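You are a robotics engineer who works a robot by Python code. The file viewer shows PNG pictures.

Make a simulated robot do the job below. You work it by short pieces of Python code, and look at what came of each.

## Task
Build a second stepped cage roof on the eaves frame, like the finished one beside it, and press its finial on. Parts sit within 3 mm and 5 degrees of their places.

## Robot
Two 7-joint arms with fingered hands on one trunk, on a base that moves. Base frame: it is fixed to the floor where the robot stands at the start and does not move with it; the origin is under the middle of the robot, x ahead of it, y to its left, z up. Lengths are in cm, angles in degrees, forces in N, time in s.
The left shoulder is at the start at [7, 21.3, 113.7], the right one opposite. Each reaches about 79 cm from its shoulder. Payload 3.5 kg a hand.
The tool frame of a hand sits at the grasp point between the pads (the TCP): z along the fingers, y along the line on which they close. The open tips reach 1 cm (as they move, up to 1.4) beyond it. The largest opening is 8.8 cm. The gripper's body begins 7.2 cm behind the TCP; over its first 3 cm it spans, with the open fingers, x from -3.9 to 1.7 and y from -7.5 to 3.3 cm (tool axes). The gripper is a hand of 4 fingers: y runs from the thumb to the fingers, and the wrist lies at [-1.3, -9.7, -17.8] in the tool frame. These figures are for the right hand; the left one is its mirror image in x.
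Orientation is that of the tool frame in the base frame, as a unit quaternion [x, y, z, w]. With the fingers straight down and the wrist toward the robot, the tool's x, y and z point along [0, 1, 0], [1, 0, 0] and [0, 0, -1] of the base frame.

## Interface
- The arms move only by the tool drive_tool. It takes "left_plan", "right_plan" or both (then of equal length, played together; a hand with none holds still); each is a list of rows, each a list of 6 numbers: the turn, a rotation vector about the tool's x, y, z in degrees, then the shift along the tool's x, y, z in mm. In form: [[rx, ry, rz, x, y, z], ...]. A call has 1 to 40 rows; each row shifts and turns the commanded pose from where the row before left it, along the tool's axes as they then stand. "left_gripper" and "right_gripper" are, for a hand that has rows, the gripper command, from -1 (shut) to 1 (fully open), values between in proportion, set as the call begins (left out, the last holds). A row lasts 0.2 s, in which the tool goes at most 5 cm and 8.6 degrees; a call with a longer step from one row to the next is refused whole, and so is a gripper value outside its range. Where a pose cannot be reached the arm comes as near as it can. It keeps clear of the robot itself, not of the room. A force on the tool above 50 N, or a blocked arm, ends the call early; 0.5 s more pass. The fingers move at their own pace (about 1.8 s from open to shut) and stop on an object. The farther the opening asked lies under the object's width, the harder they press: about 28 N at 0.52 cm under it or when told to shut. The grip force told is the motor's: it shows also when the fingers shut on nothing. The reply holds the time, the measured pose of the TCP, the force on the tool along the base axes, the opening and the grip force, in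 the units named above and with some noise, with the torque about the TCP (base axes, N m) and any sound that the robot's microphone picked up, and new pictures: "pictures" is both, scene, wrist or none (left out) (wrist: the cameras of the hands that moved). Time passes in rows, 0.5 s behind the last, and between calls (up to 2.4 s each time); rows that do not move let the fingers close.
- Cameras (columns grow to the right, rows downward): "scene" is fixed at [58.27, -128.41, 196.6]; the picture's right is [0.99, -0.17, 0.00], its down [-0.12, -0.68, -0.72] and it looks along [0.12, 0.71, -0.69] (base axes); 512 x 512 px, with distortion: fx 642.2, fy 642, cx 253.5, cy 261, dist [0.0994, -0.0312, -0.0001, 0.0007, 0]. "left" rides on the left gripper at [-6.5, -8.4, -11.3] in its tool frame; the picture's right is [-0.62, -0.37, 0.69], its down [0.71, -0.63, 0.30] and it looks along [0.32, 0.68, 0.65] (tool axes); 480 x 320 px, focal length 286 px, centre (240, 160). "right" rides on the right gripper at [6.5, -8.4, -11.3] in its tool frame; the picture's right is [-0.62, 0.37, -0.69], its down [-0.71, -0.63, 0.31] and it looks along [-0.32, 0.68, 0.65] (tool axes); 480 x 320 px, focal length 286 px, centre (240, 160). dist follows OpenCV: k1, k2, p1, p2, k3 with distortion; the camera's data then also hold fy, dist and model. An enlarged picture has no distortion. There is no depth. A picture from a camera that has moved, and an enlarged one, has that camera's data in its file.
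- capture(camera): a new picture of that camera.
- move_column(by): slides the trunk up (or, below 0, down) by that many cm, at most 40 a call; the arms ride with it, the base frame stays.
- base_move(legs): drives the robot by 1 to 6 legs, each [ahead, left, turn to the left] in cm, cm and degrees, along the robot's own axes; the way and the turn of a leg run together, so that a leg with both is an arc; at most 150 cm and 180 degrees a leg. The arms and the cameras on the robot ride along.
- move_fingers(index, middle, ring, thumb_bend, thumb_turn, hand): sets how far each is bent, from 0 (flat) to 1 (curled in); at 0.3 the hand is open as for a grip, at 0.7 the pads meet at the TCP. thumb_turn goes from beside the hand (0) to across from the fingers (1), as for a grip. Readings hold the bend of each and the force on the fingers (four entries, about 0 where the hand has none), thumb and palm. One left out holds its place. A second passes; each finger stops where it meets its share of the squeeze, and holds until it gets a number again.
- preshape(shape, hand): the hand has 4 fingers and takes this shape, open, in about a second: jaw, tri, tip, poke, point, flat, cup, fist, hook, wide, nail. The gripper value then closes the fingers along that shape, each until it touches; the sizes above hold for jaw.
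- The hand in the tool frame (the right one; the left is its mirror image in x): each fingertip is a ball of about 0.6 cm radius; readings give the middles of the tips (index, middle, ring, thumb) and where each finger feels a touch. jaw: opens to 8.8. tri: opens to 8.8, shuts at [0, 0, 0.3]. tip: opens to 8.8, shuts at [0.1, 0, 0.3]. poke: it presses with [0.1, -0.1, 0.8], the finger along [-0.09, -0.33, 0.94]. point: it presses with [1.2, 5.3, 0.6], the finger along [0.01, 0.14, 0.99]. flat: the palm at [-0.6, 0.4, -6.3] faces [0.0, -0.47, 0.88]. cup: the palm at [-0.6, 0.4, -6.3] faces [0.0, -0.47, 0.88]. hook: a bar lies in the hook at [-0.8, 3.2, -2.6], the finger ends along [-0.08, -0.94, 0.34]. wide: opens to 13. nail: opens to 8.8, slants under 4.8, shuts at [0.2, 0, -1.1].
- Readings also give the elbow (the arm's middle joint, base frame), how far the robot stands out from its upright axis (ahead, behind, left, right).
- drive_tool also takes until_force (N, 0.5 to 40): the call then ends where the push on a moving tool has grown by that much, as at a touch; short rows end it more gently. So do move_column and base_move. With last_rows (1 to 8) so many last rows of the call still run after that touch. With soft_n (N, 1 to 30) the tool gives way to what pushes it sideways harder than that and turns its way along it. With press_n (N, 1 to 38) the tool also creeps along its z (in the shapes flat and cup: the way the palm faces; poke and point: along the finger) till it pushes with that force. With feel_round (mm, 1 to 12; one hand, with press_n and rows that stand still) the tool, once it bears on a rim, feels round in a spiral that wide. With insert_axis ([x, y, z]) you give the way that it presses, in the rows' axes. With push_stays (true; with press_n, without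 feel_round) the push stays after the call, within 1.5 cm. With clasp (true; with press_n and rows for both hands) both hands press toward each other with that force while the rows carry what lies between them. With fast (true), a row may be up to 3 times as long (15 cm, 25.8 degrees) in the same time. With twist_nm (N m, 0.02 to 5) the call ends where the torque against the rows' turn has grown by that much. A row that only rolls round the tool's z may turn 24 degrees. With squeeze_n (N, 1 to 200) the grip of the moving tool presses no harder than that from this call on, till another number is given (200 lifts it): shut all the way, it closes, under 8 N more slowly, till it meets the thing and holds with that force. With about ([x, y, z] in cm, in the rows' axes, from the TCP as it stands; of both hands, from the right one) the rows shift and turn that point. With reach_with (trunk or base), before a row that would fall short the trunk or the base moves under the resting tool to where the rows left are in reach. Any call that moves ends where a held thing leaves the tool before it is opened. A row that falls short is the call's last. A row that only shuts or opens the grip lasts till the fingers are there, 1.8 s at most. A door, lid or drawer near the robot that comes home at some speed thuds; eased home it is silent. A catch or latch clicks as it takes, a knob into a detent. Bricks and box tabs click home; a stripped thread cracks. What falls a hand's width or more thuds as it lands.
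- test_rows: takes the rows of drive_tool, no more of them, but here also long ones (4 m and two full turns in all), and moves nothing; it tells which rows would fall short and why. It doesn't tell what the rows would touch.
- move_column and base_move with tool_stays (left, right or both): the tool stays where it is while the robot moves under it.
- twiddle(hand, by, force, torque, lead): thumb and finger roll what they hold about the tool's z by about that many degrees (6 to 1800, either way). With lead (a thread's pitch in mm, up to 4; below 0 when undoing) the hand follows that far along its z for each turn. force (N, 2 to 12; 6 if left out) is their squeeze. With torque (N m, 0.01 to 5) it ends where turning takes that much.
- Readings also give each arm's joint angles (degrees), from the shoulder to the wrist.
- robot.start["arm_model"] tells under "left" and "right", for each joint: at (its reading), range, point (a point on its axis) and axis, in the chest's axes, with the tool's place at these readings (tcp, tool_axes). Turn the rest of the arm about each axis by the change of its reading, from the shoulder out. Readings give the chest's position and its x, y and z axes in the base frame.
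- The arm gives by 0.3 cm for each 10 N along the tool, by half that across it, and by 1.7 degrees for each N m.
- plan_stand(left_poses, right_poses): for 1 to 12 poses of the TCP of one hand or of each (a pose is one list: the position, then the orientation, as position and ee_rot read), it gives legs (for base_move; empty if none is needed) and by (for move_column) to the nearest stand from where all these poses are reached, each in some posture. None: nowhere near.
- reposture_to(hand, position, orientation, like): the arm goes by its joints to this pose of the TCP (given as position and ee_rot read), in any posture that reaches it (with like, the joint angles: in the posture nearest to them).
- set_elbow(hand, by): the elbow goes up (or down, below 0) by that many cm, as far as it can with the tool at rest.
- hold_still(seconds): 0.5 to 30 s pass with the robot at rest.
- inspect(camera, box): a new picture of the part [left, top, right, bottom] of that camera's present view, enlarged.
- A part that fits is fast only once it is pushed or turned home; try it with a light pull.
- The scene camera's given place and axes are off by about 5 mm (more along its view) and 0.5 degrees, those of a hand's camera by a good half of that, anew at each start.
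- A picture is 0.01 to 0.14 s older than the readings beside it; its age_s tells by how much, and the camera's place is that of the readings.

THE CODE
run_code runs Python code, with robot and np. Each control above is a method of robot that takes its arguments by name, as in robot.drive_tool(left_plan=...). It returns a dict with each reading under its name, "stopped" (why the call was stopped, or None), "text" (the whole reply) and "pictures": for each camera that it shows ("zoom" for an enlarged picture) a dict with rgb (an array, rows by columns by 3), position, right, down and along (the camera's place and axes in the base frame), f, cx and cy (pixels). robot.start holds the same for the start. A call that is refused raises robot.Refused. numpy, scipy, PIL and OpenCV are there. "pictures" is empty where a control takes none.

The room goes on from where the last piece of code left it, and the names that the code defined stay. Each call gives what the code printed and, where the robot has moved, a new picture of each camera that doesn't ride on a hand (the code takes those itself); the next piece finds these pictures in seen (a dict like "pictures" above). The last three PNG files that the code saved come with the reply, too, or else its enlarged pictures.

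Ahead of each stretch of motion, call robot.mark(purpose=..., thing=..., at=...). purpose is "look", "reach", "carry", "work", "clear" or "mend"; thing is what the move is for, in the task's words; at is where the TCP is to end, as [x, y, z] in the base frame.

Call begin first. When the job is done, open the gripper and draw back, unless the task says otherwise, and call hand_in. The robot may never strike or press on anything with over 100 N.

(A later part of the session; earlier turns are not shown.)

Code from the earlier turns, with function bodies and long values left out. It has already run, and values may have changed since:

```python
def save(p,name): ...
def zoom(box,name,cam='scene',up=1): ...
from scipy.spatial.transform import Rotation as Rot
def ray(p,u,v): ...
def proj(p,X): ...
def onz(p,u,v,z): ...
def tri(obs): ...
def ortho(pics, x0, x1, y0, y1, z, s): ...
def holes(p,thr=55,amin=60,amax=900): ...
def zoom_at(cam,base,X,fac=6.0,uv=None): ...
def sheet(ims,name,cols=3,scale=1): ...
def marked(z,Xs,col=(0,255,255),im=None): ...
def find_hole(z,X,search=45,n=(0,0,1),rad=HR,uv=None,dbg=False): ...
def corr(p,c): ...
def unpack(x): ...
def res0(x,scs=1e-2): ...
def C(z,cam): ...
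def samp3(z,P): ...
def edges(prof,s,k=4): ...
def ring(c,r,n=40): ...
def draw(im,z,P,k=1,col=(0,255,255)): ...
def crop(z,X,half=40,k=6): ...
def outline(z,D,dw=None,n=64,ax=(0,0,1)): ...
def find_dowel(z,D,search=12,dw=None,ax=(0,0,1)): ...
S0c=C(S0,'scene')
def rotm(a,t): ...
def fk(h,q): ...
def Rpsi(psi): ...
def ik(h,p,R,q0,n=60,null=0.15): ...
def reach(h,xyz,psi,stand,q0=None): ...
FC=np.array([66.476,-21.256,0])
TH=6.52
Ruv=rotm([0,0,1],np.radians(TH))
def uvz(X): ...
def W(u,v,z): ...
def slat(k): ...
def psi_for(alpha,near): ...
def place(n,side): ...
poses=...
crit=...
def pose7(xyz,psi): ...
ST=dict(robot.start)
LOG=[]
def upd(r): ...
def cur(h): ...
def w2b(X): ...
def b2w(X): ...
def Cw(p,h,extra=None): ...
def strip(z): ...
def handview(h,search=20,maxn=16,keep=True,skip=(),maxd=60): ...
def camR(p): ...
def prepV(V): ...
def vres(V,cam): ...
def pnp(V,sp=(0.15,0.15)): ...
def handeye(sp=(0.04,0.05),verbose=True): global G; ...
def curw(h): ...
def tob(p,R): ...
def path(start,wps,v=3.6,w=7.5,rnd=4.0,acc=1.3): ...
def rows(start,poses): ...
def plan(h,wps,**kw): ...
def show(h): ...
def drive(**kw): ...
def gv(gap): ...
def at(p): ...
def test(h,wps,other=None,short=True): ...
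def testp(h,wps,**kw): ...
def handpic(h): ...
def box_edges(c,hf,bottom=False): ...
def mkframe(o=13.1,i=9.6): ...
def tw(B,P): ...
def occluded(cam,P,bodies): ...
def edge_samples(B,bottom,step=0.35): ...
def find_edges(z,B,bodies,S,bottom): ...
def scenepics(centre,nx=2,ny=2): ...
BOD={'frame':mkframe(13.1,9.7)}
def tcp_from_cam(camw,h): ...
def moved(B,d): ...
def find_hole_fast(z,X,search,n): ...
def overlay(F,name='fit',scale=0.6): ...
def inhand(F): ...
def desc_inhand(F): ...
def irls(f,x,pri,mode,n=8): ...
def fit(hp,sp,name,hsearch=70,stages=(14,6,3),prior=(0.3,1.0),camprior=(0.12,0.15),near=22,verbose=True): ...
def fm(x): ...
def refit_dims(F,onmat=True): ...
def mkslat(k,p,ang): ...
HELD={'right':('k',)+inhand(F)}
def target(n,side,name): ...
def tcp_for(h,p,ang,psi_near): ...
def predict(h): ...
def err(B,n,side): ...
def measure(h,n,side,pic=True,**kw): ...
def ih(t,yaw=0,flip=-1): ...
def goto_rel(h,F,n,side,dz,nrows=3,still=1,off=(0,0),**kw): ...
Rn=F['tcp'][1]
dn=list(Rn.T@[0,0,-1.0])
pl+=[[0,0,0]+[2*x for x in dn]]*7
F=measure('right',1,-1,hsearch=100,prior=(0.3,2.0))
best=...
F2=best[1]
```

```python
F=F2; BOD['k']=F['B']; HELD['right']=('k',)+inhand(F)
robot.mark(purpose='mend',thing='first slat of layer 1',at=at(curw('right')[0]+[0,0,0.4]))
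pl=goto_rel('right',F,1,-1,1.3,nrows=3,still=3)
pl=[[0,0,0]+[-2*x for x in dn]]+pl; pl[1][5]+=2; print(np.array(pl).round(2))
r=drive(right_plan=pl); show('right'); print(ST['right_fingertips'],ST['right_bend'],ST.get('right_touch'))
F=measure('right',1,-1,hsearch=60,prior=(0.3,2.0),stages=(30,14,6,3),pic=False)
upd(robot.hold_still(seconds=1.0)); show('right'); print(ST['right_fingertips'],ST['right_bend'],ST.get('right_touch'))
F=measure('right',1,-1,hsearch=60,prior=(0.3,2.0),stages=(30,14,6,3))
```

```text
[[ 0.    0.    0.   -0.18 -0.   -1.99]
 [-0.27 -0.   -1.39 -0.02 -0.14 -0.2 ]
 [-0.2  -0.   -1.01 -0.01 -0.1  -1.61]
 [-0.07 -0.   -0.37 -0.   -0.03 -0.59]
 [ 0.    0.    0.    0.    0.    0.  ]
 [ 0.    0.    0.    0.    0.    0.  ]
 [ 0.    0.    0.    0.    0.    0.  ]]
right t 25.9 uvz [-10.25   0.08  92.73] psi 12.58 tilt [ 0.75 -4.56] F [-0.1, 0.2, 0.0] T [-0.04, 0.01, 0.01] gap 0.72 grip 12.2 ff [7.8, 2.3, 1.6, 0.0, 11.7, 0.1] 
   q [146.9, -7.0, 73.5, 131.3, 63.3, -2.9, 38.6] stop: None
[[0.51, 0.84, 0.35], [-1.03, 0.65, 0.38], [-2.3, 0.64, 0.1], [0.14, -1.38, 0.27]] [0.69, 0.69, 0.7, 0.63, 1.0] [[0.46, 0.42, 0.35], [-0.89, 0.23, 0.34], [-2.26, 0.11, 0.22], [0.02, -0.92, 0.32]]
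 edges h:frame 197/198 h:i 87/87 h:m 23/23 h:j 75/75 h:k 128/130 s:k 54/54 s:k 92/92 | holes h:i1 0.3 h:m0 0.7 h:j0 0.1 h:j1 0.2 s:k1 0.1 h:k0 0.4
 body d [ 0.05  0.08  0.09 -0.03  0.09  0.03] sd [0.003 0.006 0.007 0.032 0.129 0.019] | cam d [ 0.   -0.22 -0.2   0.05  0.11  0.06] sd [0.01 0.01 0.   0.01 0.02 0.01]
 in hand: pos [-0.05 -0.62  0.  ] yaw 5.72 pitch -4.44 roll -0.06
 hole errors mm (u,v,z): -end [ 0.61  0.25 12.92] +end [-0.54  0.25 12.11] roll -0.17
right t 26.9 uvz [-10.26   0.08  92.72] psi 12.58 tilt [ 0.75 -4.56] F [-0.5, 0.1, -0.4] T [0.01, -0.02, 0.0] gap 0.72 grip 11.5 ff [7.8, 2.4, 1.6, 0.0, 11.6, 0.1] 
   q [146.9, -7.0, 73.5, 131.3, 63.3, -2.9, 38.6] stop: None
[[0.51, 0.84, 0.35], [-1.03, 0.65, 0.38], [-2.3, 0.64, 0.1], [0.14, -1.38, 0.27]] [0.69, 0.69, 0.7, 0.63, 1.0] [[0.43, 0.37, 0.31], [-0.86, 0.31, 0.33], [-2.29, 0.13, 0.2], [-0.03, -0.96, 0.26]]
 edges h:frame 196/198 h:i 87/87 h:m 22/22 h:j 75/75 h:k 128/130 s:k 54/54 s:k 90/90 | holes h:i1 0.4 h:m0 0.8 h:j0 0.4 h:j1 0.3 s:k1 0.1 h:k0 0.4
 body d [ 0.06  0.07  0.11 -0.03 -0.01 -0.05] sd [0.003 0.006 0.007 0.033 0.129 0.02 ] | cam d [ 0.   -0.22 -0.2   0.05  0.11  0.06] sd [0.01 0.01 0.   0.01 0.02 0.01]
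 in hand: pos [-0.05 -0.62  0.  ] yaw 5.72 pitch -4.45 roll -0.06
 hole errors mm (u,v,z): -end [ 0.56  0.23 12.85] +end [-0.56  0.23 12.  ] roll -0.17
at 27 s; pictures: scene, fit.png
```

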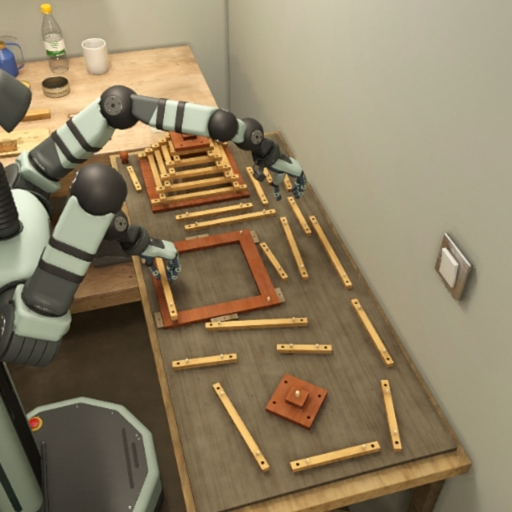

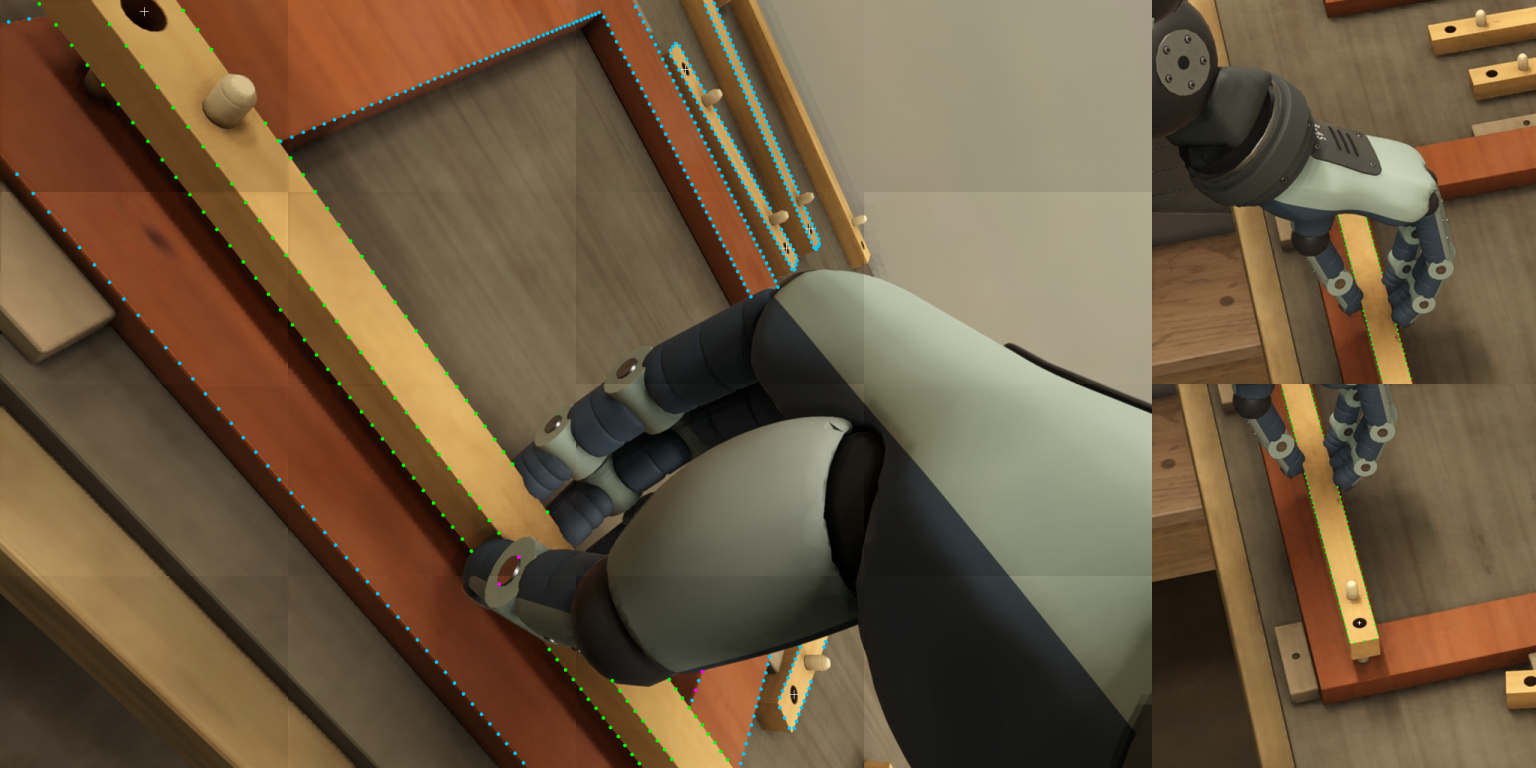

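```python
robot.mark(purpose='carry',thing='first slat of layer 1',at=at(curw('right')[0]-[0,0,1.2]))
Rn=F['tcp'][1]; dn=list(Rn.T@[0,0,-1.0])
pl=[[0,0,0]+[2*x for x in dn]]*9
r=drive(right_plan=pl,until_force=8); show('right'); print(ST['right_fingertips'],ST.get('right_touch'))
F=measure('right',1,-1,hsearch=60,prior=(0.3,2.0),stages=(30,14,6,3))
```

```text
>> ["stopped in row 9 (right hand): the force on the tool changed by as much as was asked; the commanded pose now lies on the row's line, as far along as the tool got"]
right t 29.5 uvz [-10.28   0.04  91.52] psi 12.59 tilt [ 0.99 -4.45] F [0.2, 0.1, 2.5] T [0.01, 0.01, 0.02] gap 0.73 grip 11.4 ff [8.0, 2.8, 2.0, 0.0, 12.7, 0.0] 
   q [145.6, -8.8, 72.1, 131.6, 62.9, -0.5, 40.3] stop: stopped in row 9 (right hand): the force on the tool changed by as much as was asked; the commanded pose now lies on the row's line, as far along as the tool got
[[0.5, 0.69, 0.34], [-1.0, 0.69, 0.27], [-2.3, 0.61, 0.04], [0.14, -1.38, 0.27]] [[0.42, 0.38, 0.28], [-1.0, 0.29, 0.23], [-2.15, 0.11, 0.09], [-0.02, -1.07, 0.19]]
 edges h:frame 191/191 h:i 82/82 h:m 26/26 h:j 75/75 h:k 113/124 s:k 51/51 s:k 92/92 | holes h:i1 0.3 h:m0 0.5 h:j0 0.2 h:j1 0.5 s:k1 0.1
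 body d [ 0.06  0.12  0.03  0.1   0.21 -0.31] sd [0.003 0.013 0.006 0.049 0.141 0.026] | cam d [-0.09 -0.17  0.    0.07 -0.01  0.08] sd [0.01 0.01 0.01 0.01 0.02 0.01]
 in hand: pos [-0.07 -0.65 -0.05] yaw 5.94 pitch -4.65 roll 0.06
 hole errors mm (u,v,z): -end [-0.16  0.37 -0.44] +end [-0.25  0.37 -0.33] roll -0.13
at 30 s; pictures: scene, fit.png
```

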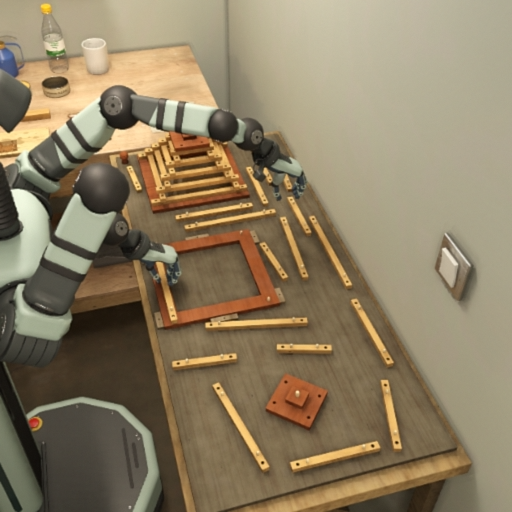

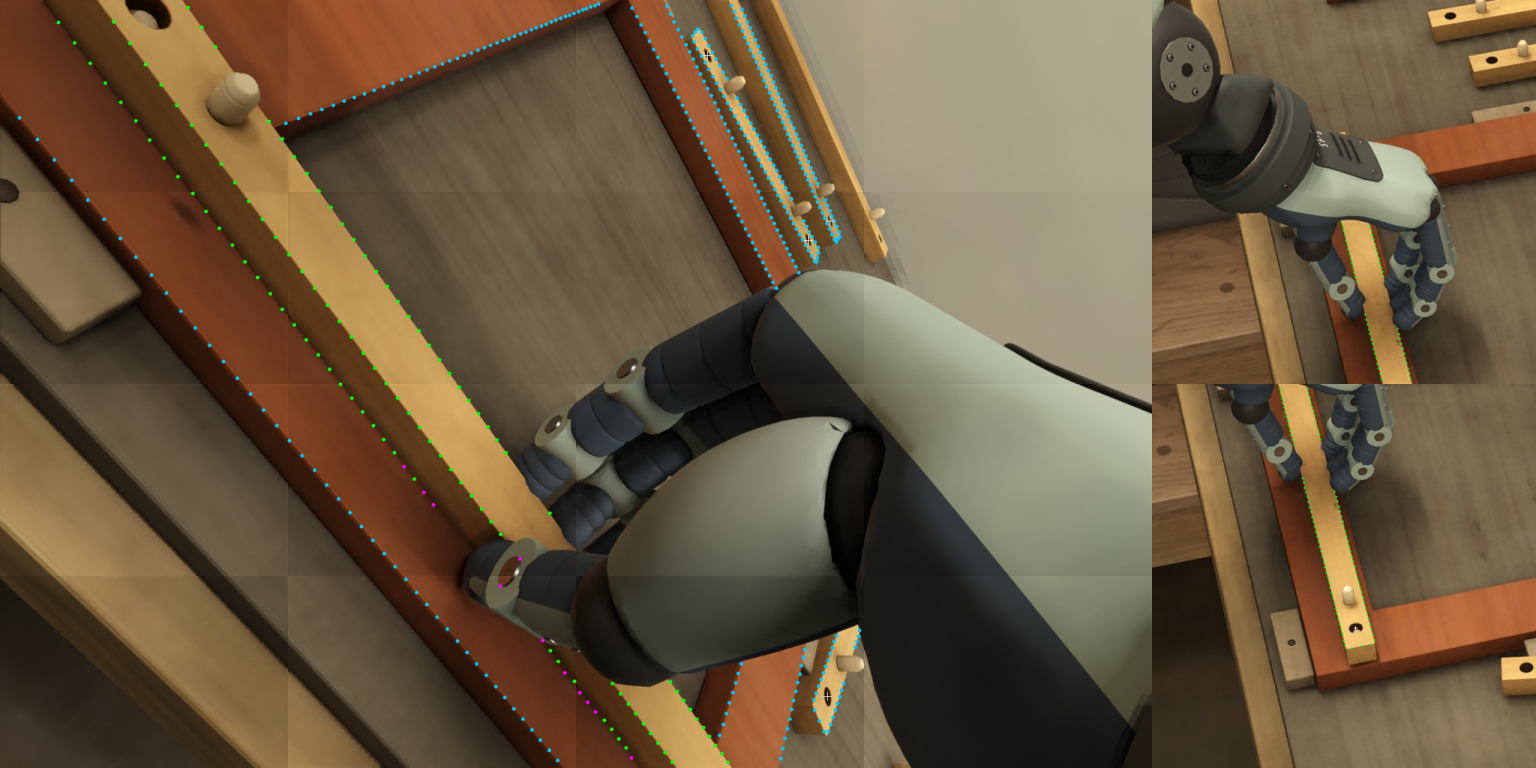

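```python
def seat(h,n,side,F=None):
    nm=HELD[h][0]; tp,ta=target(n,side,nm); BOD[nm]=mkslat(nm,tp,ta); BOD[nm]['placed']=(n,side)
D={p[0]:p for p in poses+crit}
chk=[('hL',)+D['hL'][1:],('c',)+D['c'][1:],('b',)+D['b'][1:],('l',)+D['l'][1:],('r',)+D['r'][1:],('q',)+D['q'][1:],('a',)+D['a'][1:],('fin',)+D['fin'][1:],('o',)+D['o'][1:],('p',)+D['p'][1:],('n',)+D['n'][1:],('m',)+D['m'][1:],
 ('3nL','left',[*place(3,-1),94],6.5),('3fR','right',[*place(3,1),94],6.5),('2R','left',[*place(2,-1),93],-83.5),('2L','left',[*place(2,1),93],-83.5),('4R','right',[*place(4,-1),95],96.5),('9fR','right',[*place(9,1),101],6.5),('capP','right',[*FC[:2],103],6.5)]
print(' '*20,' '.join('%5s'%p[0] for p in chk))
for u in (-43,-42,-41):
  for v in (-5,-3.5):
    for cz in (107.6,112):
        b=W(u,v,0); row=[]
        for nm,h,xyz,psi in chk:
            q,e,mg,P=reach(h,xyz,psi,(b[0],b[1],6.8,cz)); row.append(mg if e<0.3 else -e)
        print('%5.0f %5.1f %5.0f   '%(u,v,cz),' '.join('%5.0f'%r for r in row))
```

```text
hL     c     b     l     r     q     a   fin     o     p     n     m   3nL   3fR    2R    2L    4R   9fR  capP
  -43  -5.0   108        9    -1    44    17     9    30    15    22    15    12    33    28    -1    14    40    32    21    18    18
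  -43  -5.0   112        8    -1    44    17     9    30    16    22    15    12    33    28    -2    14    40    32    26    16    18
  -43  -3.5   108        6    -0    47    18    -1    32    12    22    16    14    33    30     1    16    39    32    20    20    18
  -43  -3.5   112        6    -1    48    18    -1    33    12    22    16    15    33    29     0    16    38    31    26    19    21
  -42  -5.0   108       11     9    49    16    18    29    14    24    13    10    34    28    -2    14    38    30    20    18    18
  -42  -5.0   112       12     9    49    16    21    29    14    23    13    10    34    28    -3    14    38    29    26    17    18
  -42  -3.5   108        8    20    52    17     9    31    11    23    14    12    33    29    -0    16    39    29    19    20    17
  -42  -3.5   112        8    18    53    17     9    32    11    23    14    13    33    29    -1    16    38    29    25    19    21
  -41  -5.0   108       14    24    51    16    21    28    13    25    10     8    34    28    -3    15    36    27    18    19    17
  -41  -5.0   112       15    23    54    16    24    29    13    24    11     9    34    29    -4    14    35    27    25    17    19
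  -41  -3.5   108       11    29    50    17    16    30     9    24    11    10    34    29    -2    17    37    27    18    20    17
  -41  -3.5   112       12    29    56    17    19    31    10    24    12    11    34    29    -2    16    37    26    24    19    21
at 30 s; pictures: none, as the robot has not moved
```

```python
seat('right',1,-1); HELD.pop('right')
p,R=curw('right'); park=(W(2,-38,98),Rpsi(55))
print(testp('right',[(p+[0,0,6],R),park]))
robot.mark(purpose='clear',thing='first slat of layer 1',at=at(park[0]))
pl=[[0.]*6]*2+plan('right',[(p+[0,0,7],R),park])
r=drive(right_plan=pl,right_gripper=gv(3.2)); show('right')
ch,ah=slat('h')
robot.mark(purpose='reach',thing='second slat of layer 1',at=at(ch+[0,0,3]))
upd(robot.base_move(legs=[[3.6,-1.9,0]])); print(ST['robot x, y, heading'],uvz([*ST['robot x, y, heading'][:2],0])); show('left')
print(testp('left',[(ch+[0,0,4],Rpsi(psi_for(ah,0))),(ch-[0,0,.2],Rpsi(psi_for(ah,0))),(ch+[0,0,4],Rpsi(psi_for(ah,0))),(W(10.8,0,96),Rpsi(TH)),(W(10.8,0,91.3),Rpsi(TH))]))
def check_seat(nm):
    B=BOD[nm]; out=[]
    for X in tw(B,B['holes']):
        z=Cw(zoom_at('scene',S0c,X),'scene'); d=find_hole_fast(z,X,8,(0,0,1))
        out.append(None if not d or d['inl']<30 else (10*(onz(z,*d['uv'],X[2])-X)@Ruv)[:2].round(2))
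    print(' seat',nm,out); return out
check_seat('k')
zoom([125,220,225,335],'z1',up=2)
```

```text
(16, 'every row is in reach')
right t 35.4 uvz [  1.99 -37.91  97.67] psi 54.99 tilt [0.21 0.29] F [0.1, 0.5, -1.5] T [0.01, -0.05, 0.04] gap 3.1 grip 0.0 ff [0.1, 0.1, 0.1, 0.1, 0.1, 0.0] 
   q [149.2, 71.1, 44.7, 97.3, 62.0, -32.2, -104.0] stop: None
[25.56, -30.17, 6.4] [-41.66355172  -4.21033376   0.        ]
left t 36.9 uvz [ 25.46   7.12 102.  ] psi 6.80 tilt [-0.09  0.08] F [-0.6, 0.0, 0.6] T [-0.01, 0.02, -0.01] gap 3.28 grip 0.1 ff [0.0, 0.0, 0.1, 0.1, 0.1, 0.0] 
   q [129.3, 5.7, 43.5, 61.0, 48.5, -22.6, -27.1] stop: None
(15, 'every row is in reach')
 seat k [array([-0.27,  0.07]), array([-0.16, -0.1 ])]
at 37 s; pictures: scene, z1.png
```

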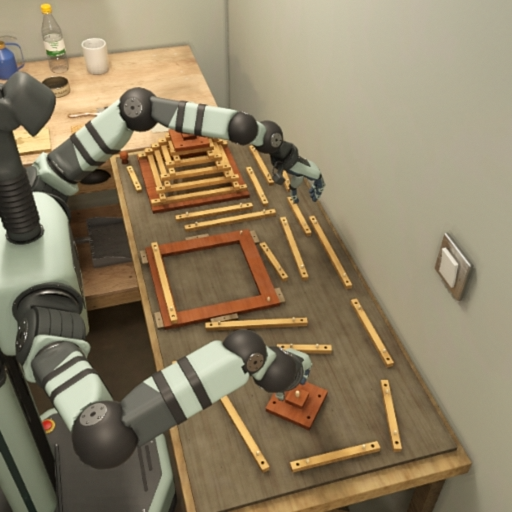

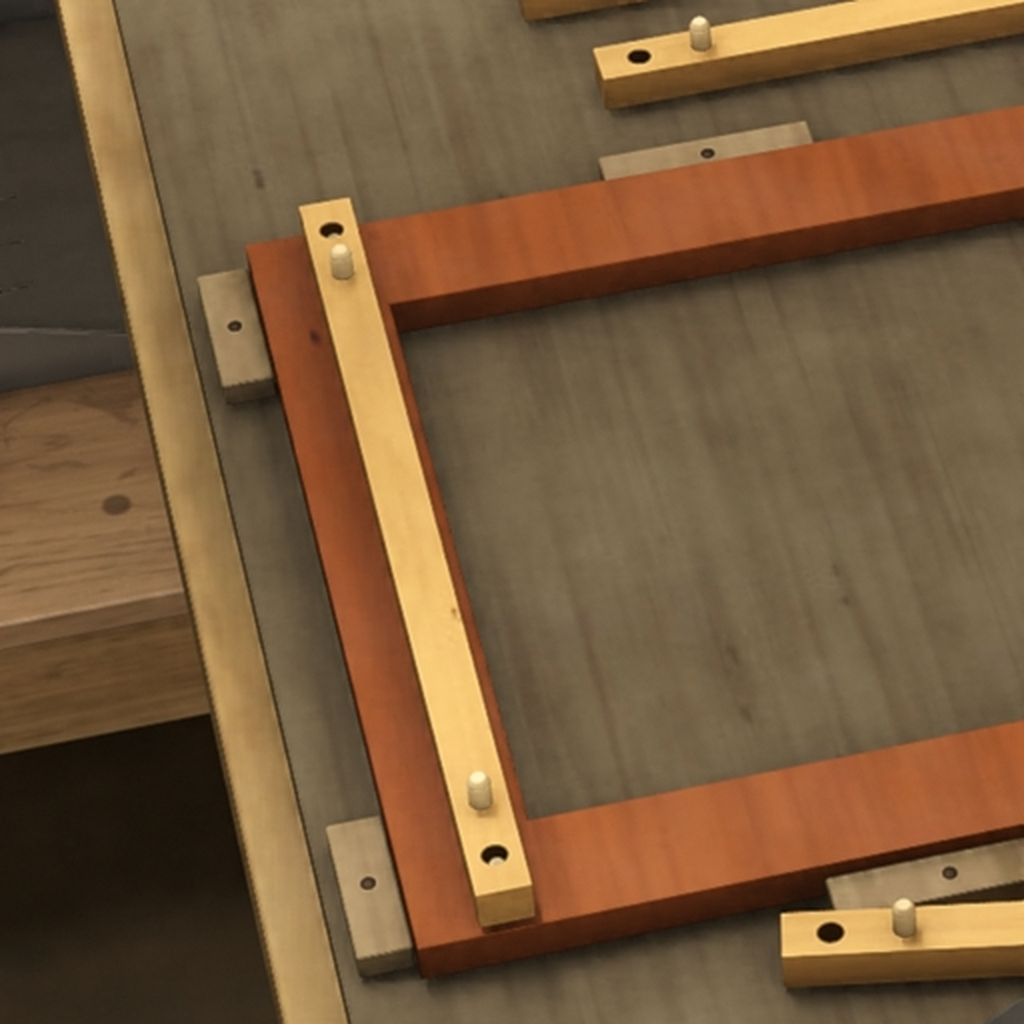

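```python
def locate(h,pic=False,ref=None):
    hp=handpic(h); F=fit(hp,[],None,stages=(20,10,5,3),camprior=(0.2,0.2),near=20); F['hpic']=hp
    p,R=F['tcp']; print(' tcp by vision',uvz(p).round(2),'psi %.2f'%np.degrees(np.arctan2(R[1,1],R[0,1])),'tilt',np.degrees(R[:2,2]).round(2))
    if pic: overlay(F)
    return F
def grasp_pose(nm,near,dx=0,dy=0,dz=0):
    B=BOD[nm]; R=Rpsi(psi_for(np.degrees(np.arctan2(B['R'][1,0],B['R'][0,0])),near)); return B['p']+R@[dx,dy,0]+[0,0,dz],R
gp,gR=grasp_pose('h',0)
r=drive(left_plan=plan('left',[(gp+[0,0,2.6],gR)])+[[0.]*6],squeeze_n=9); show('left'); print(uvz(gp))
F=locate('left',pic=True)
```

```text
left t 38.9 uvz [30.    0.84 92.99] psi 6.32 tilt [0.08 0.09] F [-0.1, 0.1, -0.1] T [-0.01, 0.0, -0.01] gap 3.28 grip 0.0 ff [0.1, 0.1, 0.1, 0.0, 0.1, 0.0] 
   q [110.4, -10.3, 35.8, 34.4, 42.1, -27.1, -24.9] stop: None
[30.11387261  0.71563466 90.38212408]
 edges h:h 105/105 h:i 3/3 h:g 1/1 | holes h:h1 0.4
 body d [0. 0. 0. 0. 0. 0.] sd [0.3 0.3 0.3 1.  1.  1. ] | cam d [-0.08 -0.01  0.07 -0.06  0.09 -0.03] sd [0.04 0.05 0.02 0.14 0.14 0.06]
 tcp by vision [30.09  0.84 92.89] psi 6.35 tilt [0.16 0.06]
at 39 s; pictures: scene, fit.png
```

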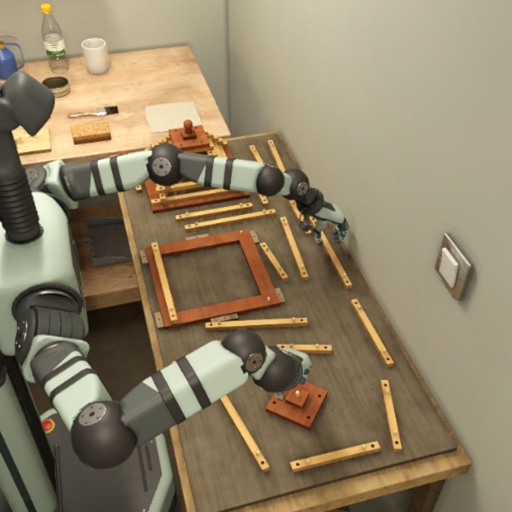

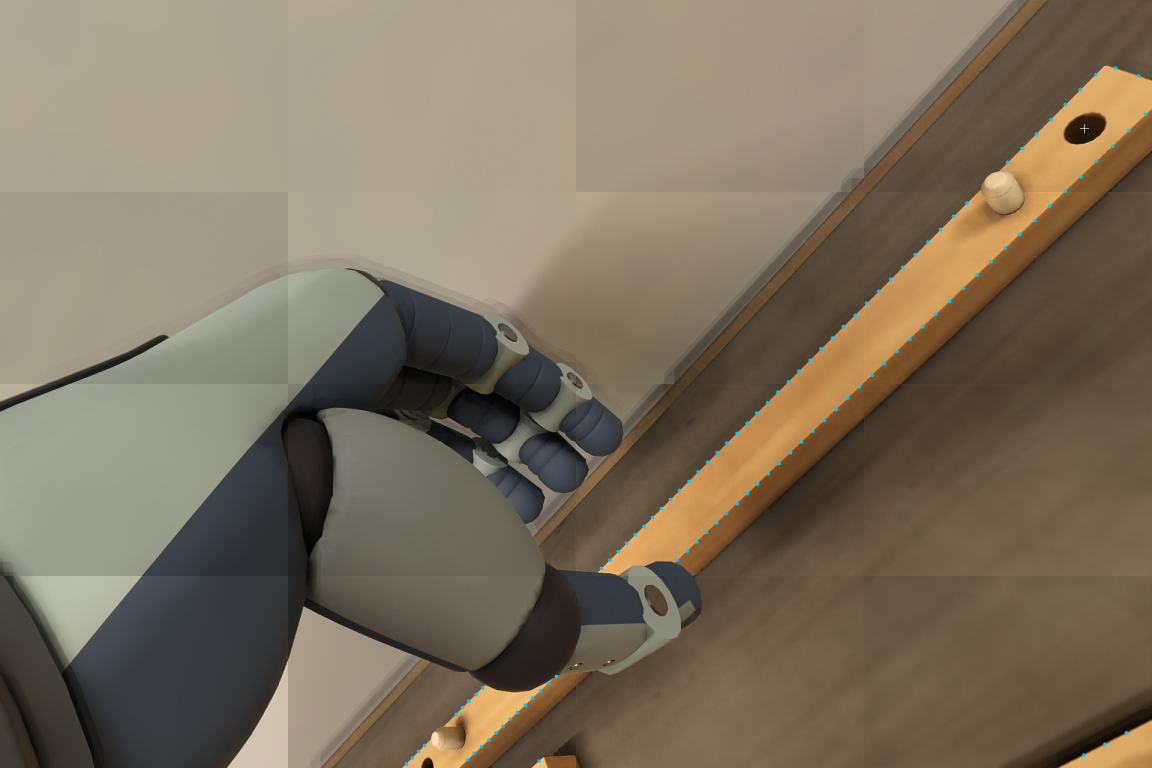

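```python
def rel_to(F,p2,R2,fr):
    from scipy.spatial.transform import Slerp
    p,R=F['tcp']; sl=Slerp([0,1],Rot.from_matrix([R,R2])); ps=[]
    for t in fr:
        a=min(1,t*1.6); q=p+a*(p2-p); q[2]=p[2]+t*(p2[2]-p[2]); ps.append((q,sl(a).as_matrix()))
    return rows((p,R),ps)
gp,gR=grasp_pose('h',0,dy=-0.1,dz=-0.3)
robot.mark(purpose='reach',thing='second slat of layer 1',at=at(gp))
r=drive(left_plan=rel_to(F,gp,gR,[.17,.34,.51,.68,.8,.88,.94,1.0]),until_force=2.5); show('left'); print(ST['left_fingertips'],ST.get('left_touch'))
F=locate('left',pic=True)
```

```text
left t 40.8 uvz [30.03  0.79 90.16] psi 6.32 tilt [-0.01  0.16] F [-0.5, -0.3, -0.6] T [0.01, 0.02, 0.02] gap 3.28 grip 0.0 ff [0.0, 0.1, 0.1, 0.1, 0.0, 0.1] 
   q [108.3, -9.6, 36.3, 36.5, 40.8, -23.6, -24.0] stop: None
[[-0.55, 2.18, 0.3], [0.89, 2.22, 0.27], [2.24, 2.32, -0.04], [-0.04, -2.15, 0.21]] None
 edges h:h 101/101 h:i 5/5 h:g 1/1 | holes h:h1 0.5
 body d [0. 0. 0. 0. 0. 0.] sd [0.3 0.3 0.3 1.  1.  1. ] | cam d [-0.12  0.06 -0.05  0.03 -0.03  0.01] sd [0.04 0.04 0.01 0.14 0.13 0.05]
 tcp by vision [29.98  0.83 90.15] psi 6.26 tilt [-0.08  0.  ]
at 41 s; pictures: scene, fit.png
```

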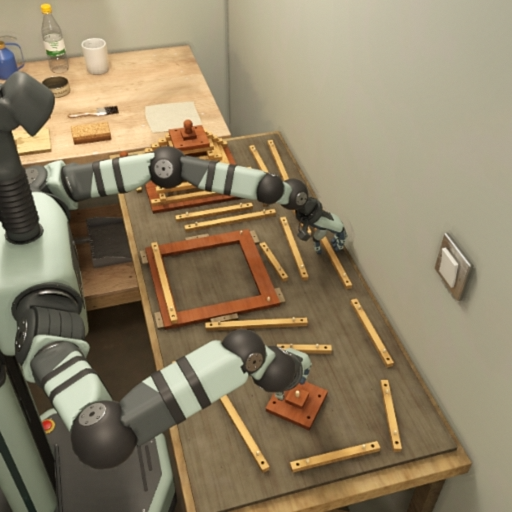

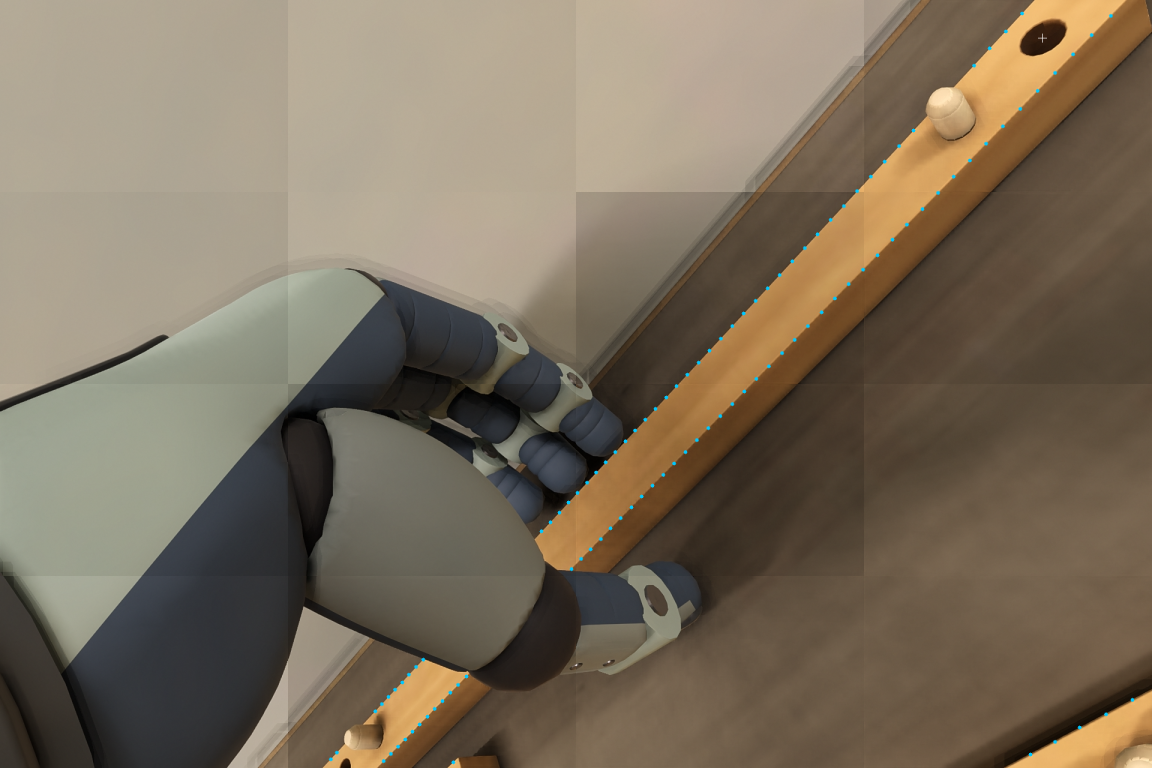

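```python
def close_on(h,f=0.635,t=0.72):
    r=upd(robot.move_fingers(index=f,middle=f,ring=f,thumb_bend=t,hand=h)); show(h); print('  ',ST[h+'_fingertips'],ST[h+'_bend'],ST.get(h+'_touch')); return r
r=close_on('left')
def measure_table(h,nm,pic=True):
    hp=handpic(h); B=BOD[nm]; sp=[Cw(zoom_at('scene',S0c,X),'scene') for X in tw(B,B['holes']*0.7)]
    F=fit(hp,sp,nm,hsearch=90,stages=(24,12,6,3)); F['hpic']=hp; BOD[nm]=F['B']; HELD[h]=(nm,)+inhand(F); desc_inhand(F)
    if pic: overlay(F)
    return F
F=measure_table('left','h')
```

```text
left t 42.1 uvz [30.03  0.78 90.16] psi 6.32 tilt [-0.01  0.16] F [0.7, 0.3, 0.2] T [0.01, 0.02, 0.04] gap 0.83 grip 4.7 ff [2.4, 2.0, 0.7, 0.0, 5.1, 0.1] 
   q [108.3, -9.6, 36.3, 36.5, 40.8, -23.6, -24.0] stop: None
   [[-0.52, 1.65, 0.29], [0.92, 1.5, 0.33], [2.31, 1.52, 0.02], [-0.06, -0.73, 0.33]] [0.61, 0.61, 0.62, 0.7, 1.0] [[-0.45, 1.22, 0.33], [0.95, 1.1, 0.32], [2.26, 1.0, 0.04], [-0.11, -0.32, 0.29]]
 edges h:i 5/5 h:h 145/145 s:h 46/47 s:h 74/75 | holes h:h1 0.7 s:h1 0.1
 body d [ 0.25  0.18 -0.26 -0.19 -0.1   3.27] sd [0.016 0.047 0.038 0.2   0.18  0.11 ] | cam d [-0.16  0.24  0.14  0.07 -0.    0.03] sd [0.04 0.05 0.04 0.13 0.14 0.07]
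 in hand: pos [-0.19  0.38 -0.11] yaw -3.31 pitch 0.24 roll -0.16
at 42 s; pictures: scene, fit.png
```

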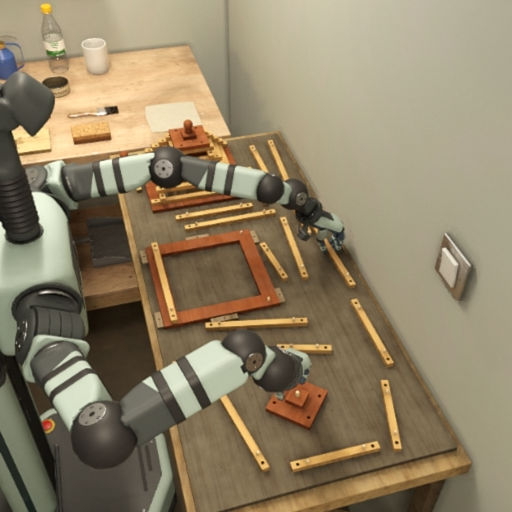

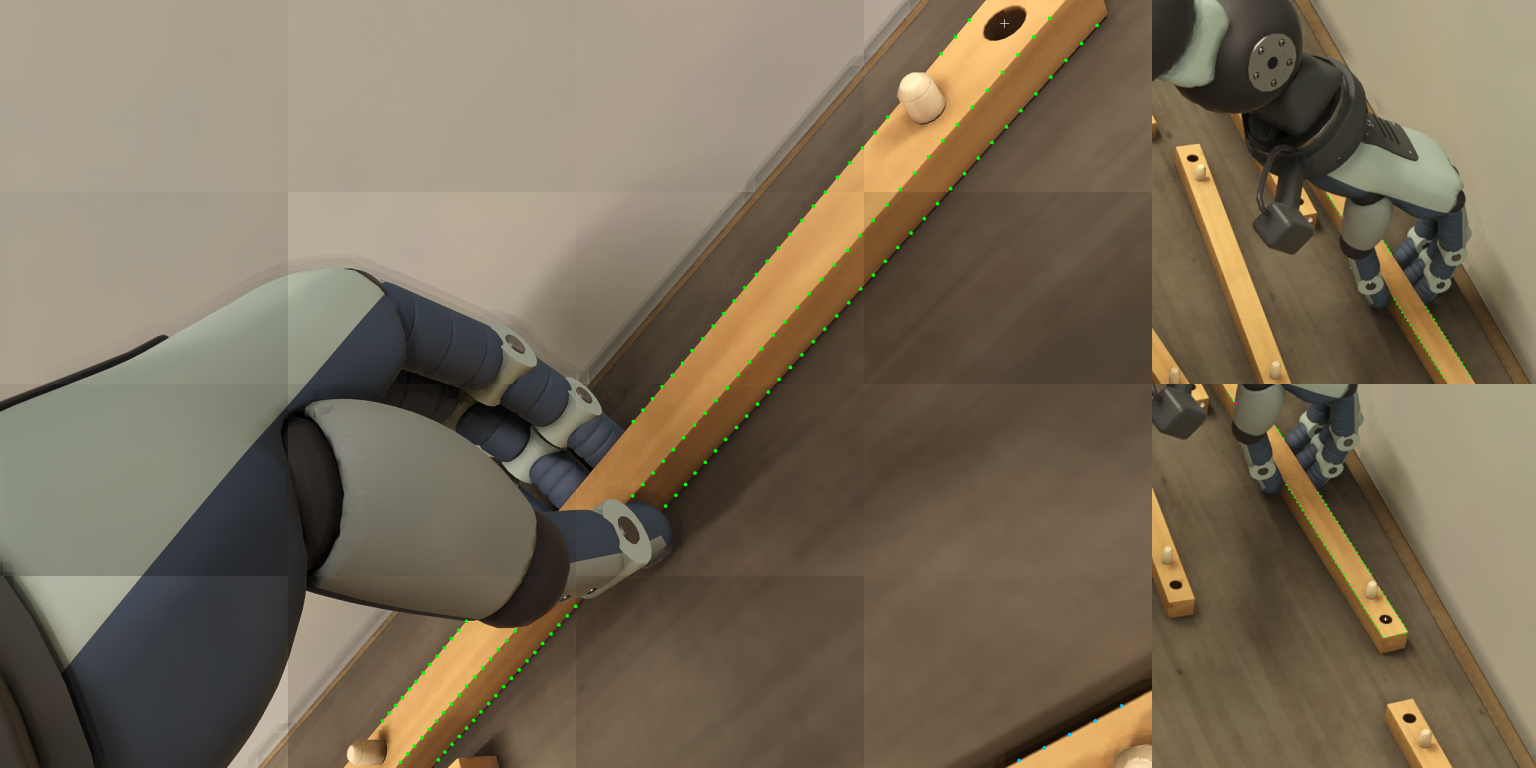

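```python
def carry(h,n,side,psi,dz=2.5,lift=5,via=(),top=None,other=None,v=3.2,dry=False):
    nm=HELD[h][0]; tp,ta=target(n,side,nm); hp_,hR=tcp_for(h,tp+[0,0,dz],ta,psi); p0,R0_=curw(h)
    zt_=max(p0[2]+lift,hp_[2]+2.5) if top is None else top
    wps=[(np.array([p0[0],p0[1],zt_ if top else p0[2]+lift]),R0_)]+list(via)+[(np.array([hp_[0],hp_[1],zt_]),hR),(hp_,hR)]
    t=testp(h,wps+[(hp_-[0,0,dz+0.2],hR)],v=v); print(t)
    if dry or 'every row' not in t[1]: return None
    robot.mark(purpose='carry',thing='slat of layer %d'%n,at=at(hp_-[0,0,dz]))
    r=drive(**{h+'_plan':plan(h,wps,v=v)+[[0.]*6]}); show(h); print('  ',ST[h+'_fingertips'],ST[h+'_bend']); return r
MK=dict(hsearch=100,prior=(0.3,2.0),stages=(30,14,6,3))
if carry('left',1,1,TH): F=measure('left',1,1,**MK)
```

```text
(12, 'every row is in reach')
left t 45.6 uvz [10.44  0.28 94.15] psi 3.40 tilt [-0.73  0.06] F [-0.6, 0.6, -0.7] T [0.01, 0.01, 0.0] gap 0.82 grip 7.5 ff [3.6, 2.9, 1.0, 0.1, 7.5, 0.1] 
   q [134.3, 11.7, 55.4, 107.5, 54.4, 2.2, -0.1] stop: None
   [[-0.36, 1.58, 0.4], [0.95, 1.52, 0.36], [2.44, 1.36, -0.01], [-0.05, -0.68, 0.22]] [0.59, 0.62, 0.63, 0.71, 1.0]
 edges h:frame 69/69 h:f 36/36 h:i 52/52 h:d 13/13 h:j 39/39 h:h 147/148 s:h 43/44 s:h 77/77 | holes h:f1 0.1 h:i1 0.5 h:d1 0.6 h:j1 1.2 h:h1 1.0 s:h1 0.3
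 body d [-0.09  0.17  0.    2.24  2.32  3.86] sd [0.008 0.005 0.014 0.067 0.139 0.049] | cam d [-0.04  0.11  0.03 -0.18 -0.05 -0.04] sd [0.02 0.01 0.01 0.02 0.04 0.01]
 in hand: pos [-0.12  0.43 -0.13] yaw -7.19 pitch -2.31 roll 2.37
 hole errors mm (u,v,z): -end [ 7.1   3.43 21.66] +end [-9.24  2.64 31.75] roll -2.53
at 46 s; pictures: scene, fit.png
```

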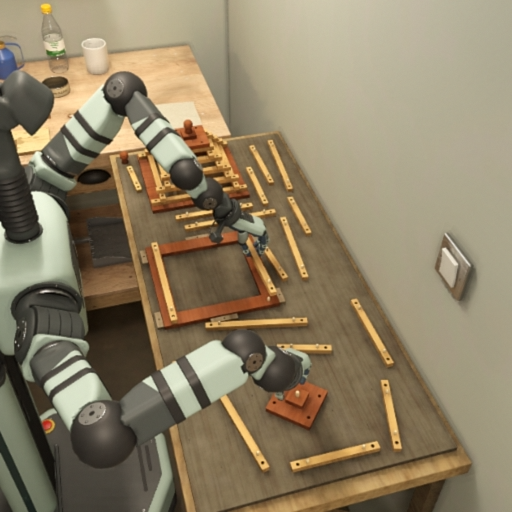

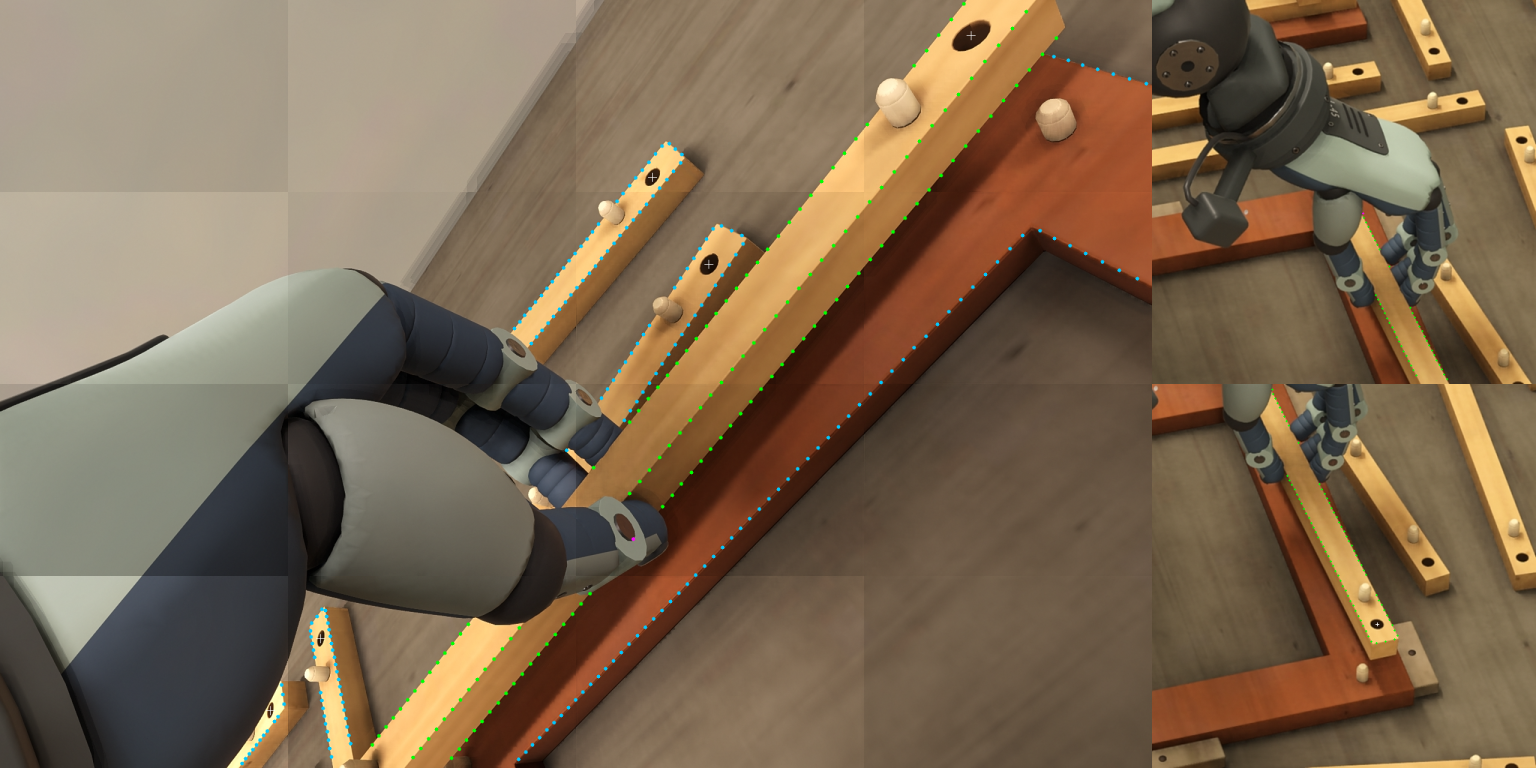

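```python
def step(h,F,n,side,dz,nrows=3,still=1,**kw):
    pl=goto_rel(h,F,n,side,dz,nrows=nrows,still=still); print(' move',np.array(pl).sum(0).round(2))
    r=drive(**{h+'_plan':pl},**kw); show(h); print('  ',ST[h+'_fingertips'],ST[h+'_bend']); return measure(h,n,side,**MK)
F=step('left',F,1,1,1.3)
```

```text
move [-2.75 -2.2   4.07 -2.13  0.76 13.96]
left t 46.6 uvz [10.5  -0.03 92.62] psi -0.61 tilt [ 2.34 -2.2 ] F [0.1, -0.4, -0.5] T [0.01, 0.01, 0.03] gap 0.82 grip 7.7 ff [3.7, 2.9, 1.0, 0.0, 7.5, 0.0] 
   q [132.2, 14.7, 54.2, 111.0, 49.4, 9.3, -2.9] stop: None
   [[-0.36, 1.58, 0.4], [0.95, 1.52, 0.36], [2.44, 1.36, -0.01], [-0.05, -0.68, 0.22]] [0.59, 0.62, 0.63, 0.71, 1.0]
 edges h:frame 66/66 h:f 11/11 h:i 45/46 h:j 33/34 h:h 146/147 s:h 52/52 s:h 88/88 | holes h:i1 0.6 h:j1 1.5 h:h1 1.0 s:h1 0.7
 body d [-0.04  0.09  0.04 -0.    0.03  0.01] sd [0.006 0.005 0.009 0.049 0.14  0.034] | cam d [-0.15  0.18 -0.01 -0.13 -0.17 -0.02] sd [0.02 0.01 0.01 0.02 0.04 0.02]
 in hand: pos [-0.13  0.44 -0.12] yaw -7.31 pitch -2.43 roll 2.46
 hole errors mm (u,v,z): -end [ 0.95 -1.11 12.43] +end [ 0.56 -1.11 11.85] roll -0.06
at 47 s; pictures: scene, fit.png
```

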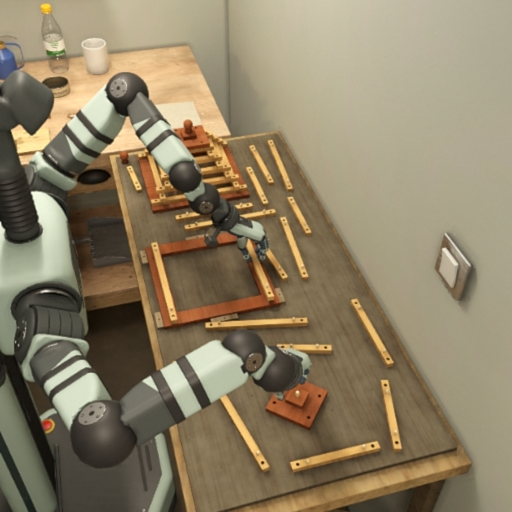

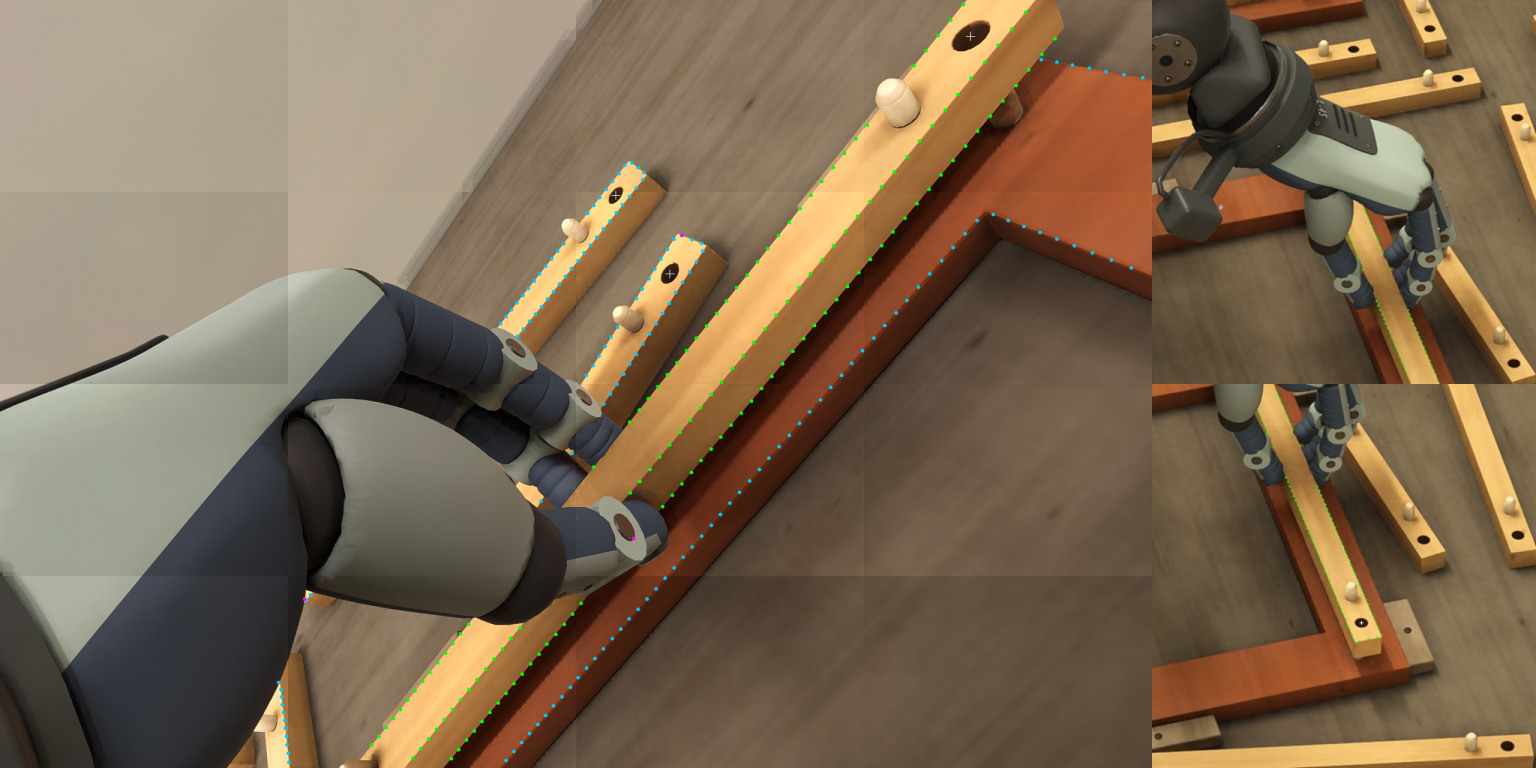

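```python
def insert(h,F,n,side,extra=0.2,force=6,gain=1.0):
    dz=F['E'][:,2].mean(); z1=min(dz,1.12)
    pl=goto_rel(h,F,n,side,z1,nrows=1,still=0)
    R2=F['tcp'][1]@Rot.from_rotvec(np.radians(pl[0][:3])).as_matrix(); dn=R2.T@[0,0,-1.0]
    tot=z1+extra; st=[0.08,0.14]; m=int(np.ceil((tot-sum(st))/0.23)); st+=[(tot-sum(st))/m]*m
    pl+=[[0,0,0]+[float(10*s*x) for x in dn] for s in st]+[[0.]*6]
    r=drive(**{h+'_plan':pl},until_force=force); show(h); return measure(h,n,side,**MK)
F=insert('left',F,1,1)
```

```text
left t 48.6 uvz [10.42  0.09 91.38] psi -1.09 tilt [ 2.41 -2.13] F [0.2, -0.8, 0.4] T [0.02, -0.03, -0.03] gap 0.82 grip 7.5 ff [3.6, 2.8, 0.9, 0.0, 7.7, 0.0] 
   q [130.8, 14.7, 53.2, 111.4, 48.2, 11.3, -3.4] stop: None
 edges h:frame 108/109 h:f 5/5 h:i 44/44 h:j 31/32 h:h 145/145 s:h 52/52 s:h 88/88 | holes h:i1 0.5 h:j1 1.5 h:h1 1.1 s:h1 0.2
 body d [-0.01  0.11  0.04 -0.04 -0.29  0.22] sd [0.005 0.005 0.008 0.045 0.145 0.033] | cam d [-0.15  0.11  0.01 -0.2  -0.16  0.04] sd [0.02 0.01 0.01 0.03 0.05 0.01]
 in hand: pos [-0.15  0.43 -0.16] yaw -7.68 pitch -2.53 roll 2.12
 hole errors mm (u,v,z): -end [ 0.32  0.11 -0.17] +end [ 0.55  0.11 -0.25] roll 0.28
at 49 s; pictures: scene, fit.png
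```

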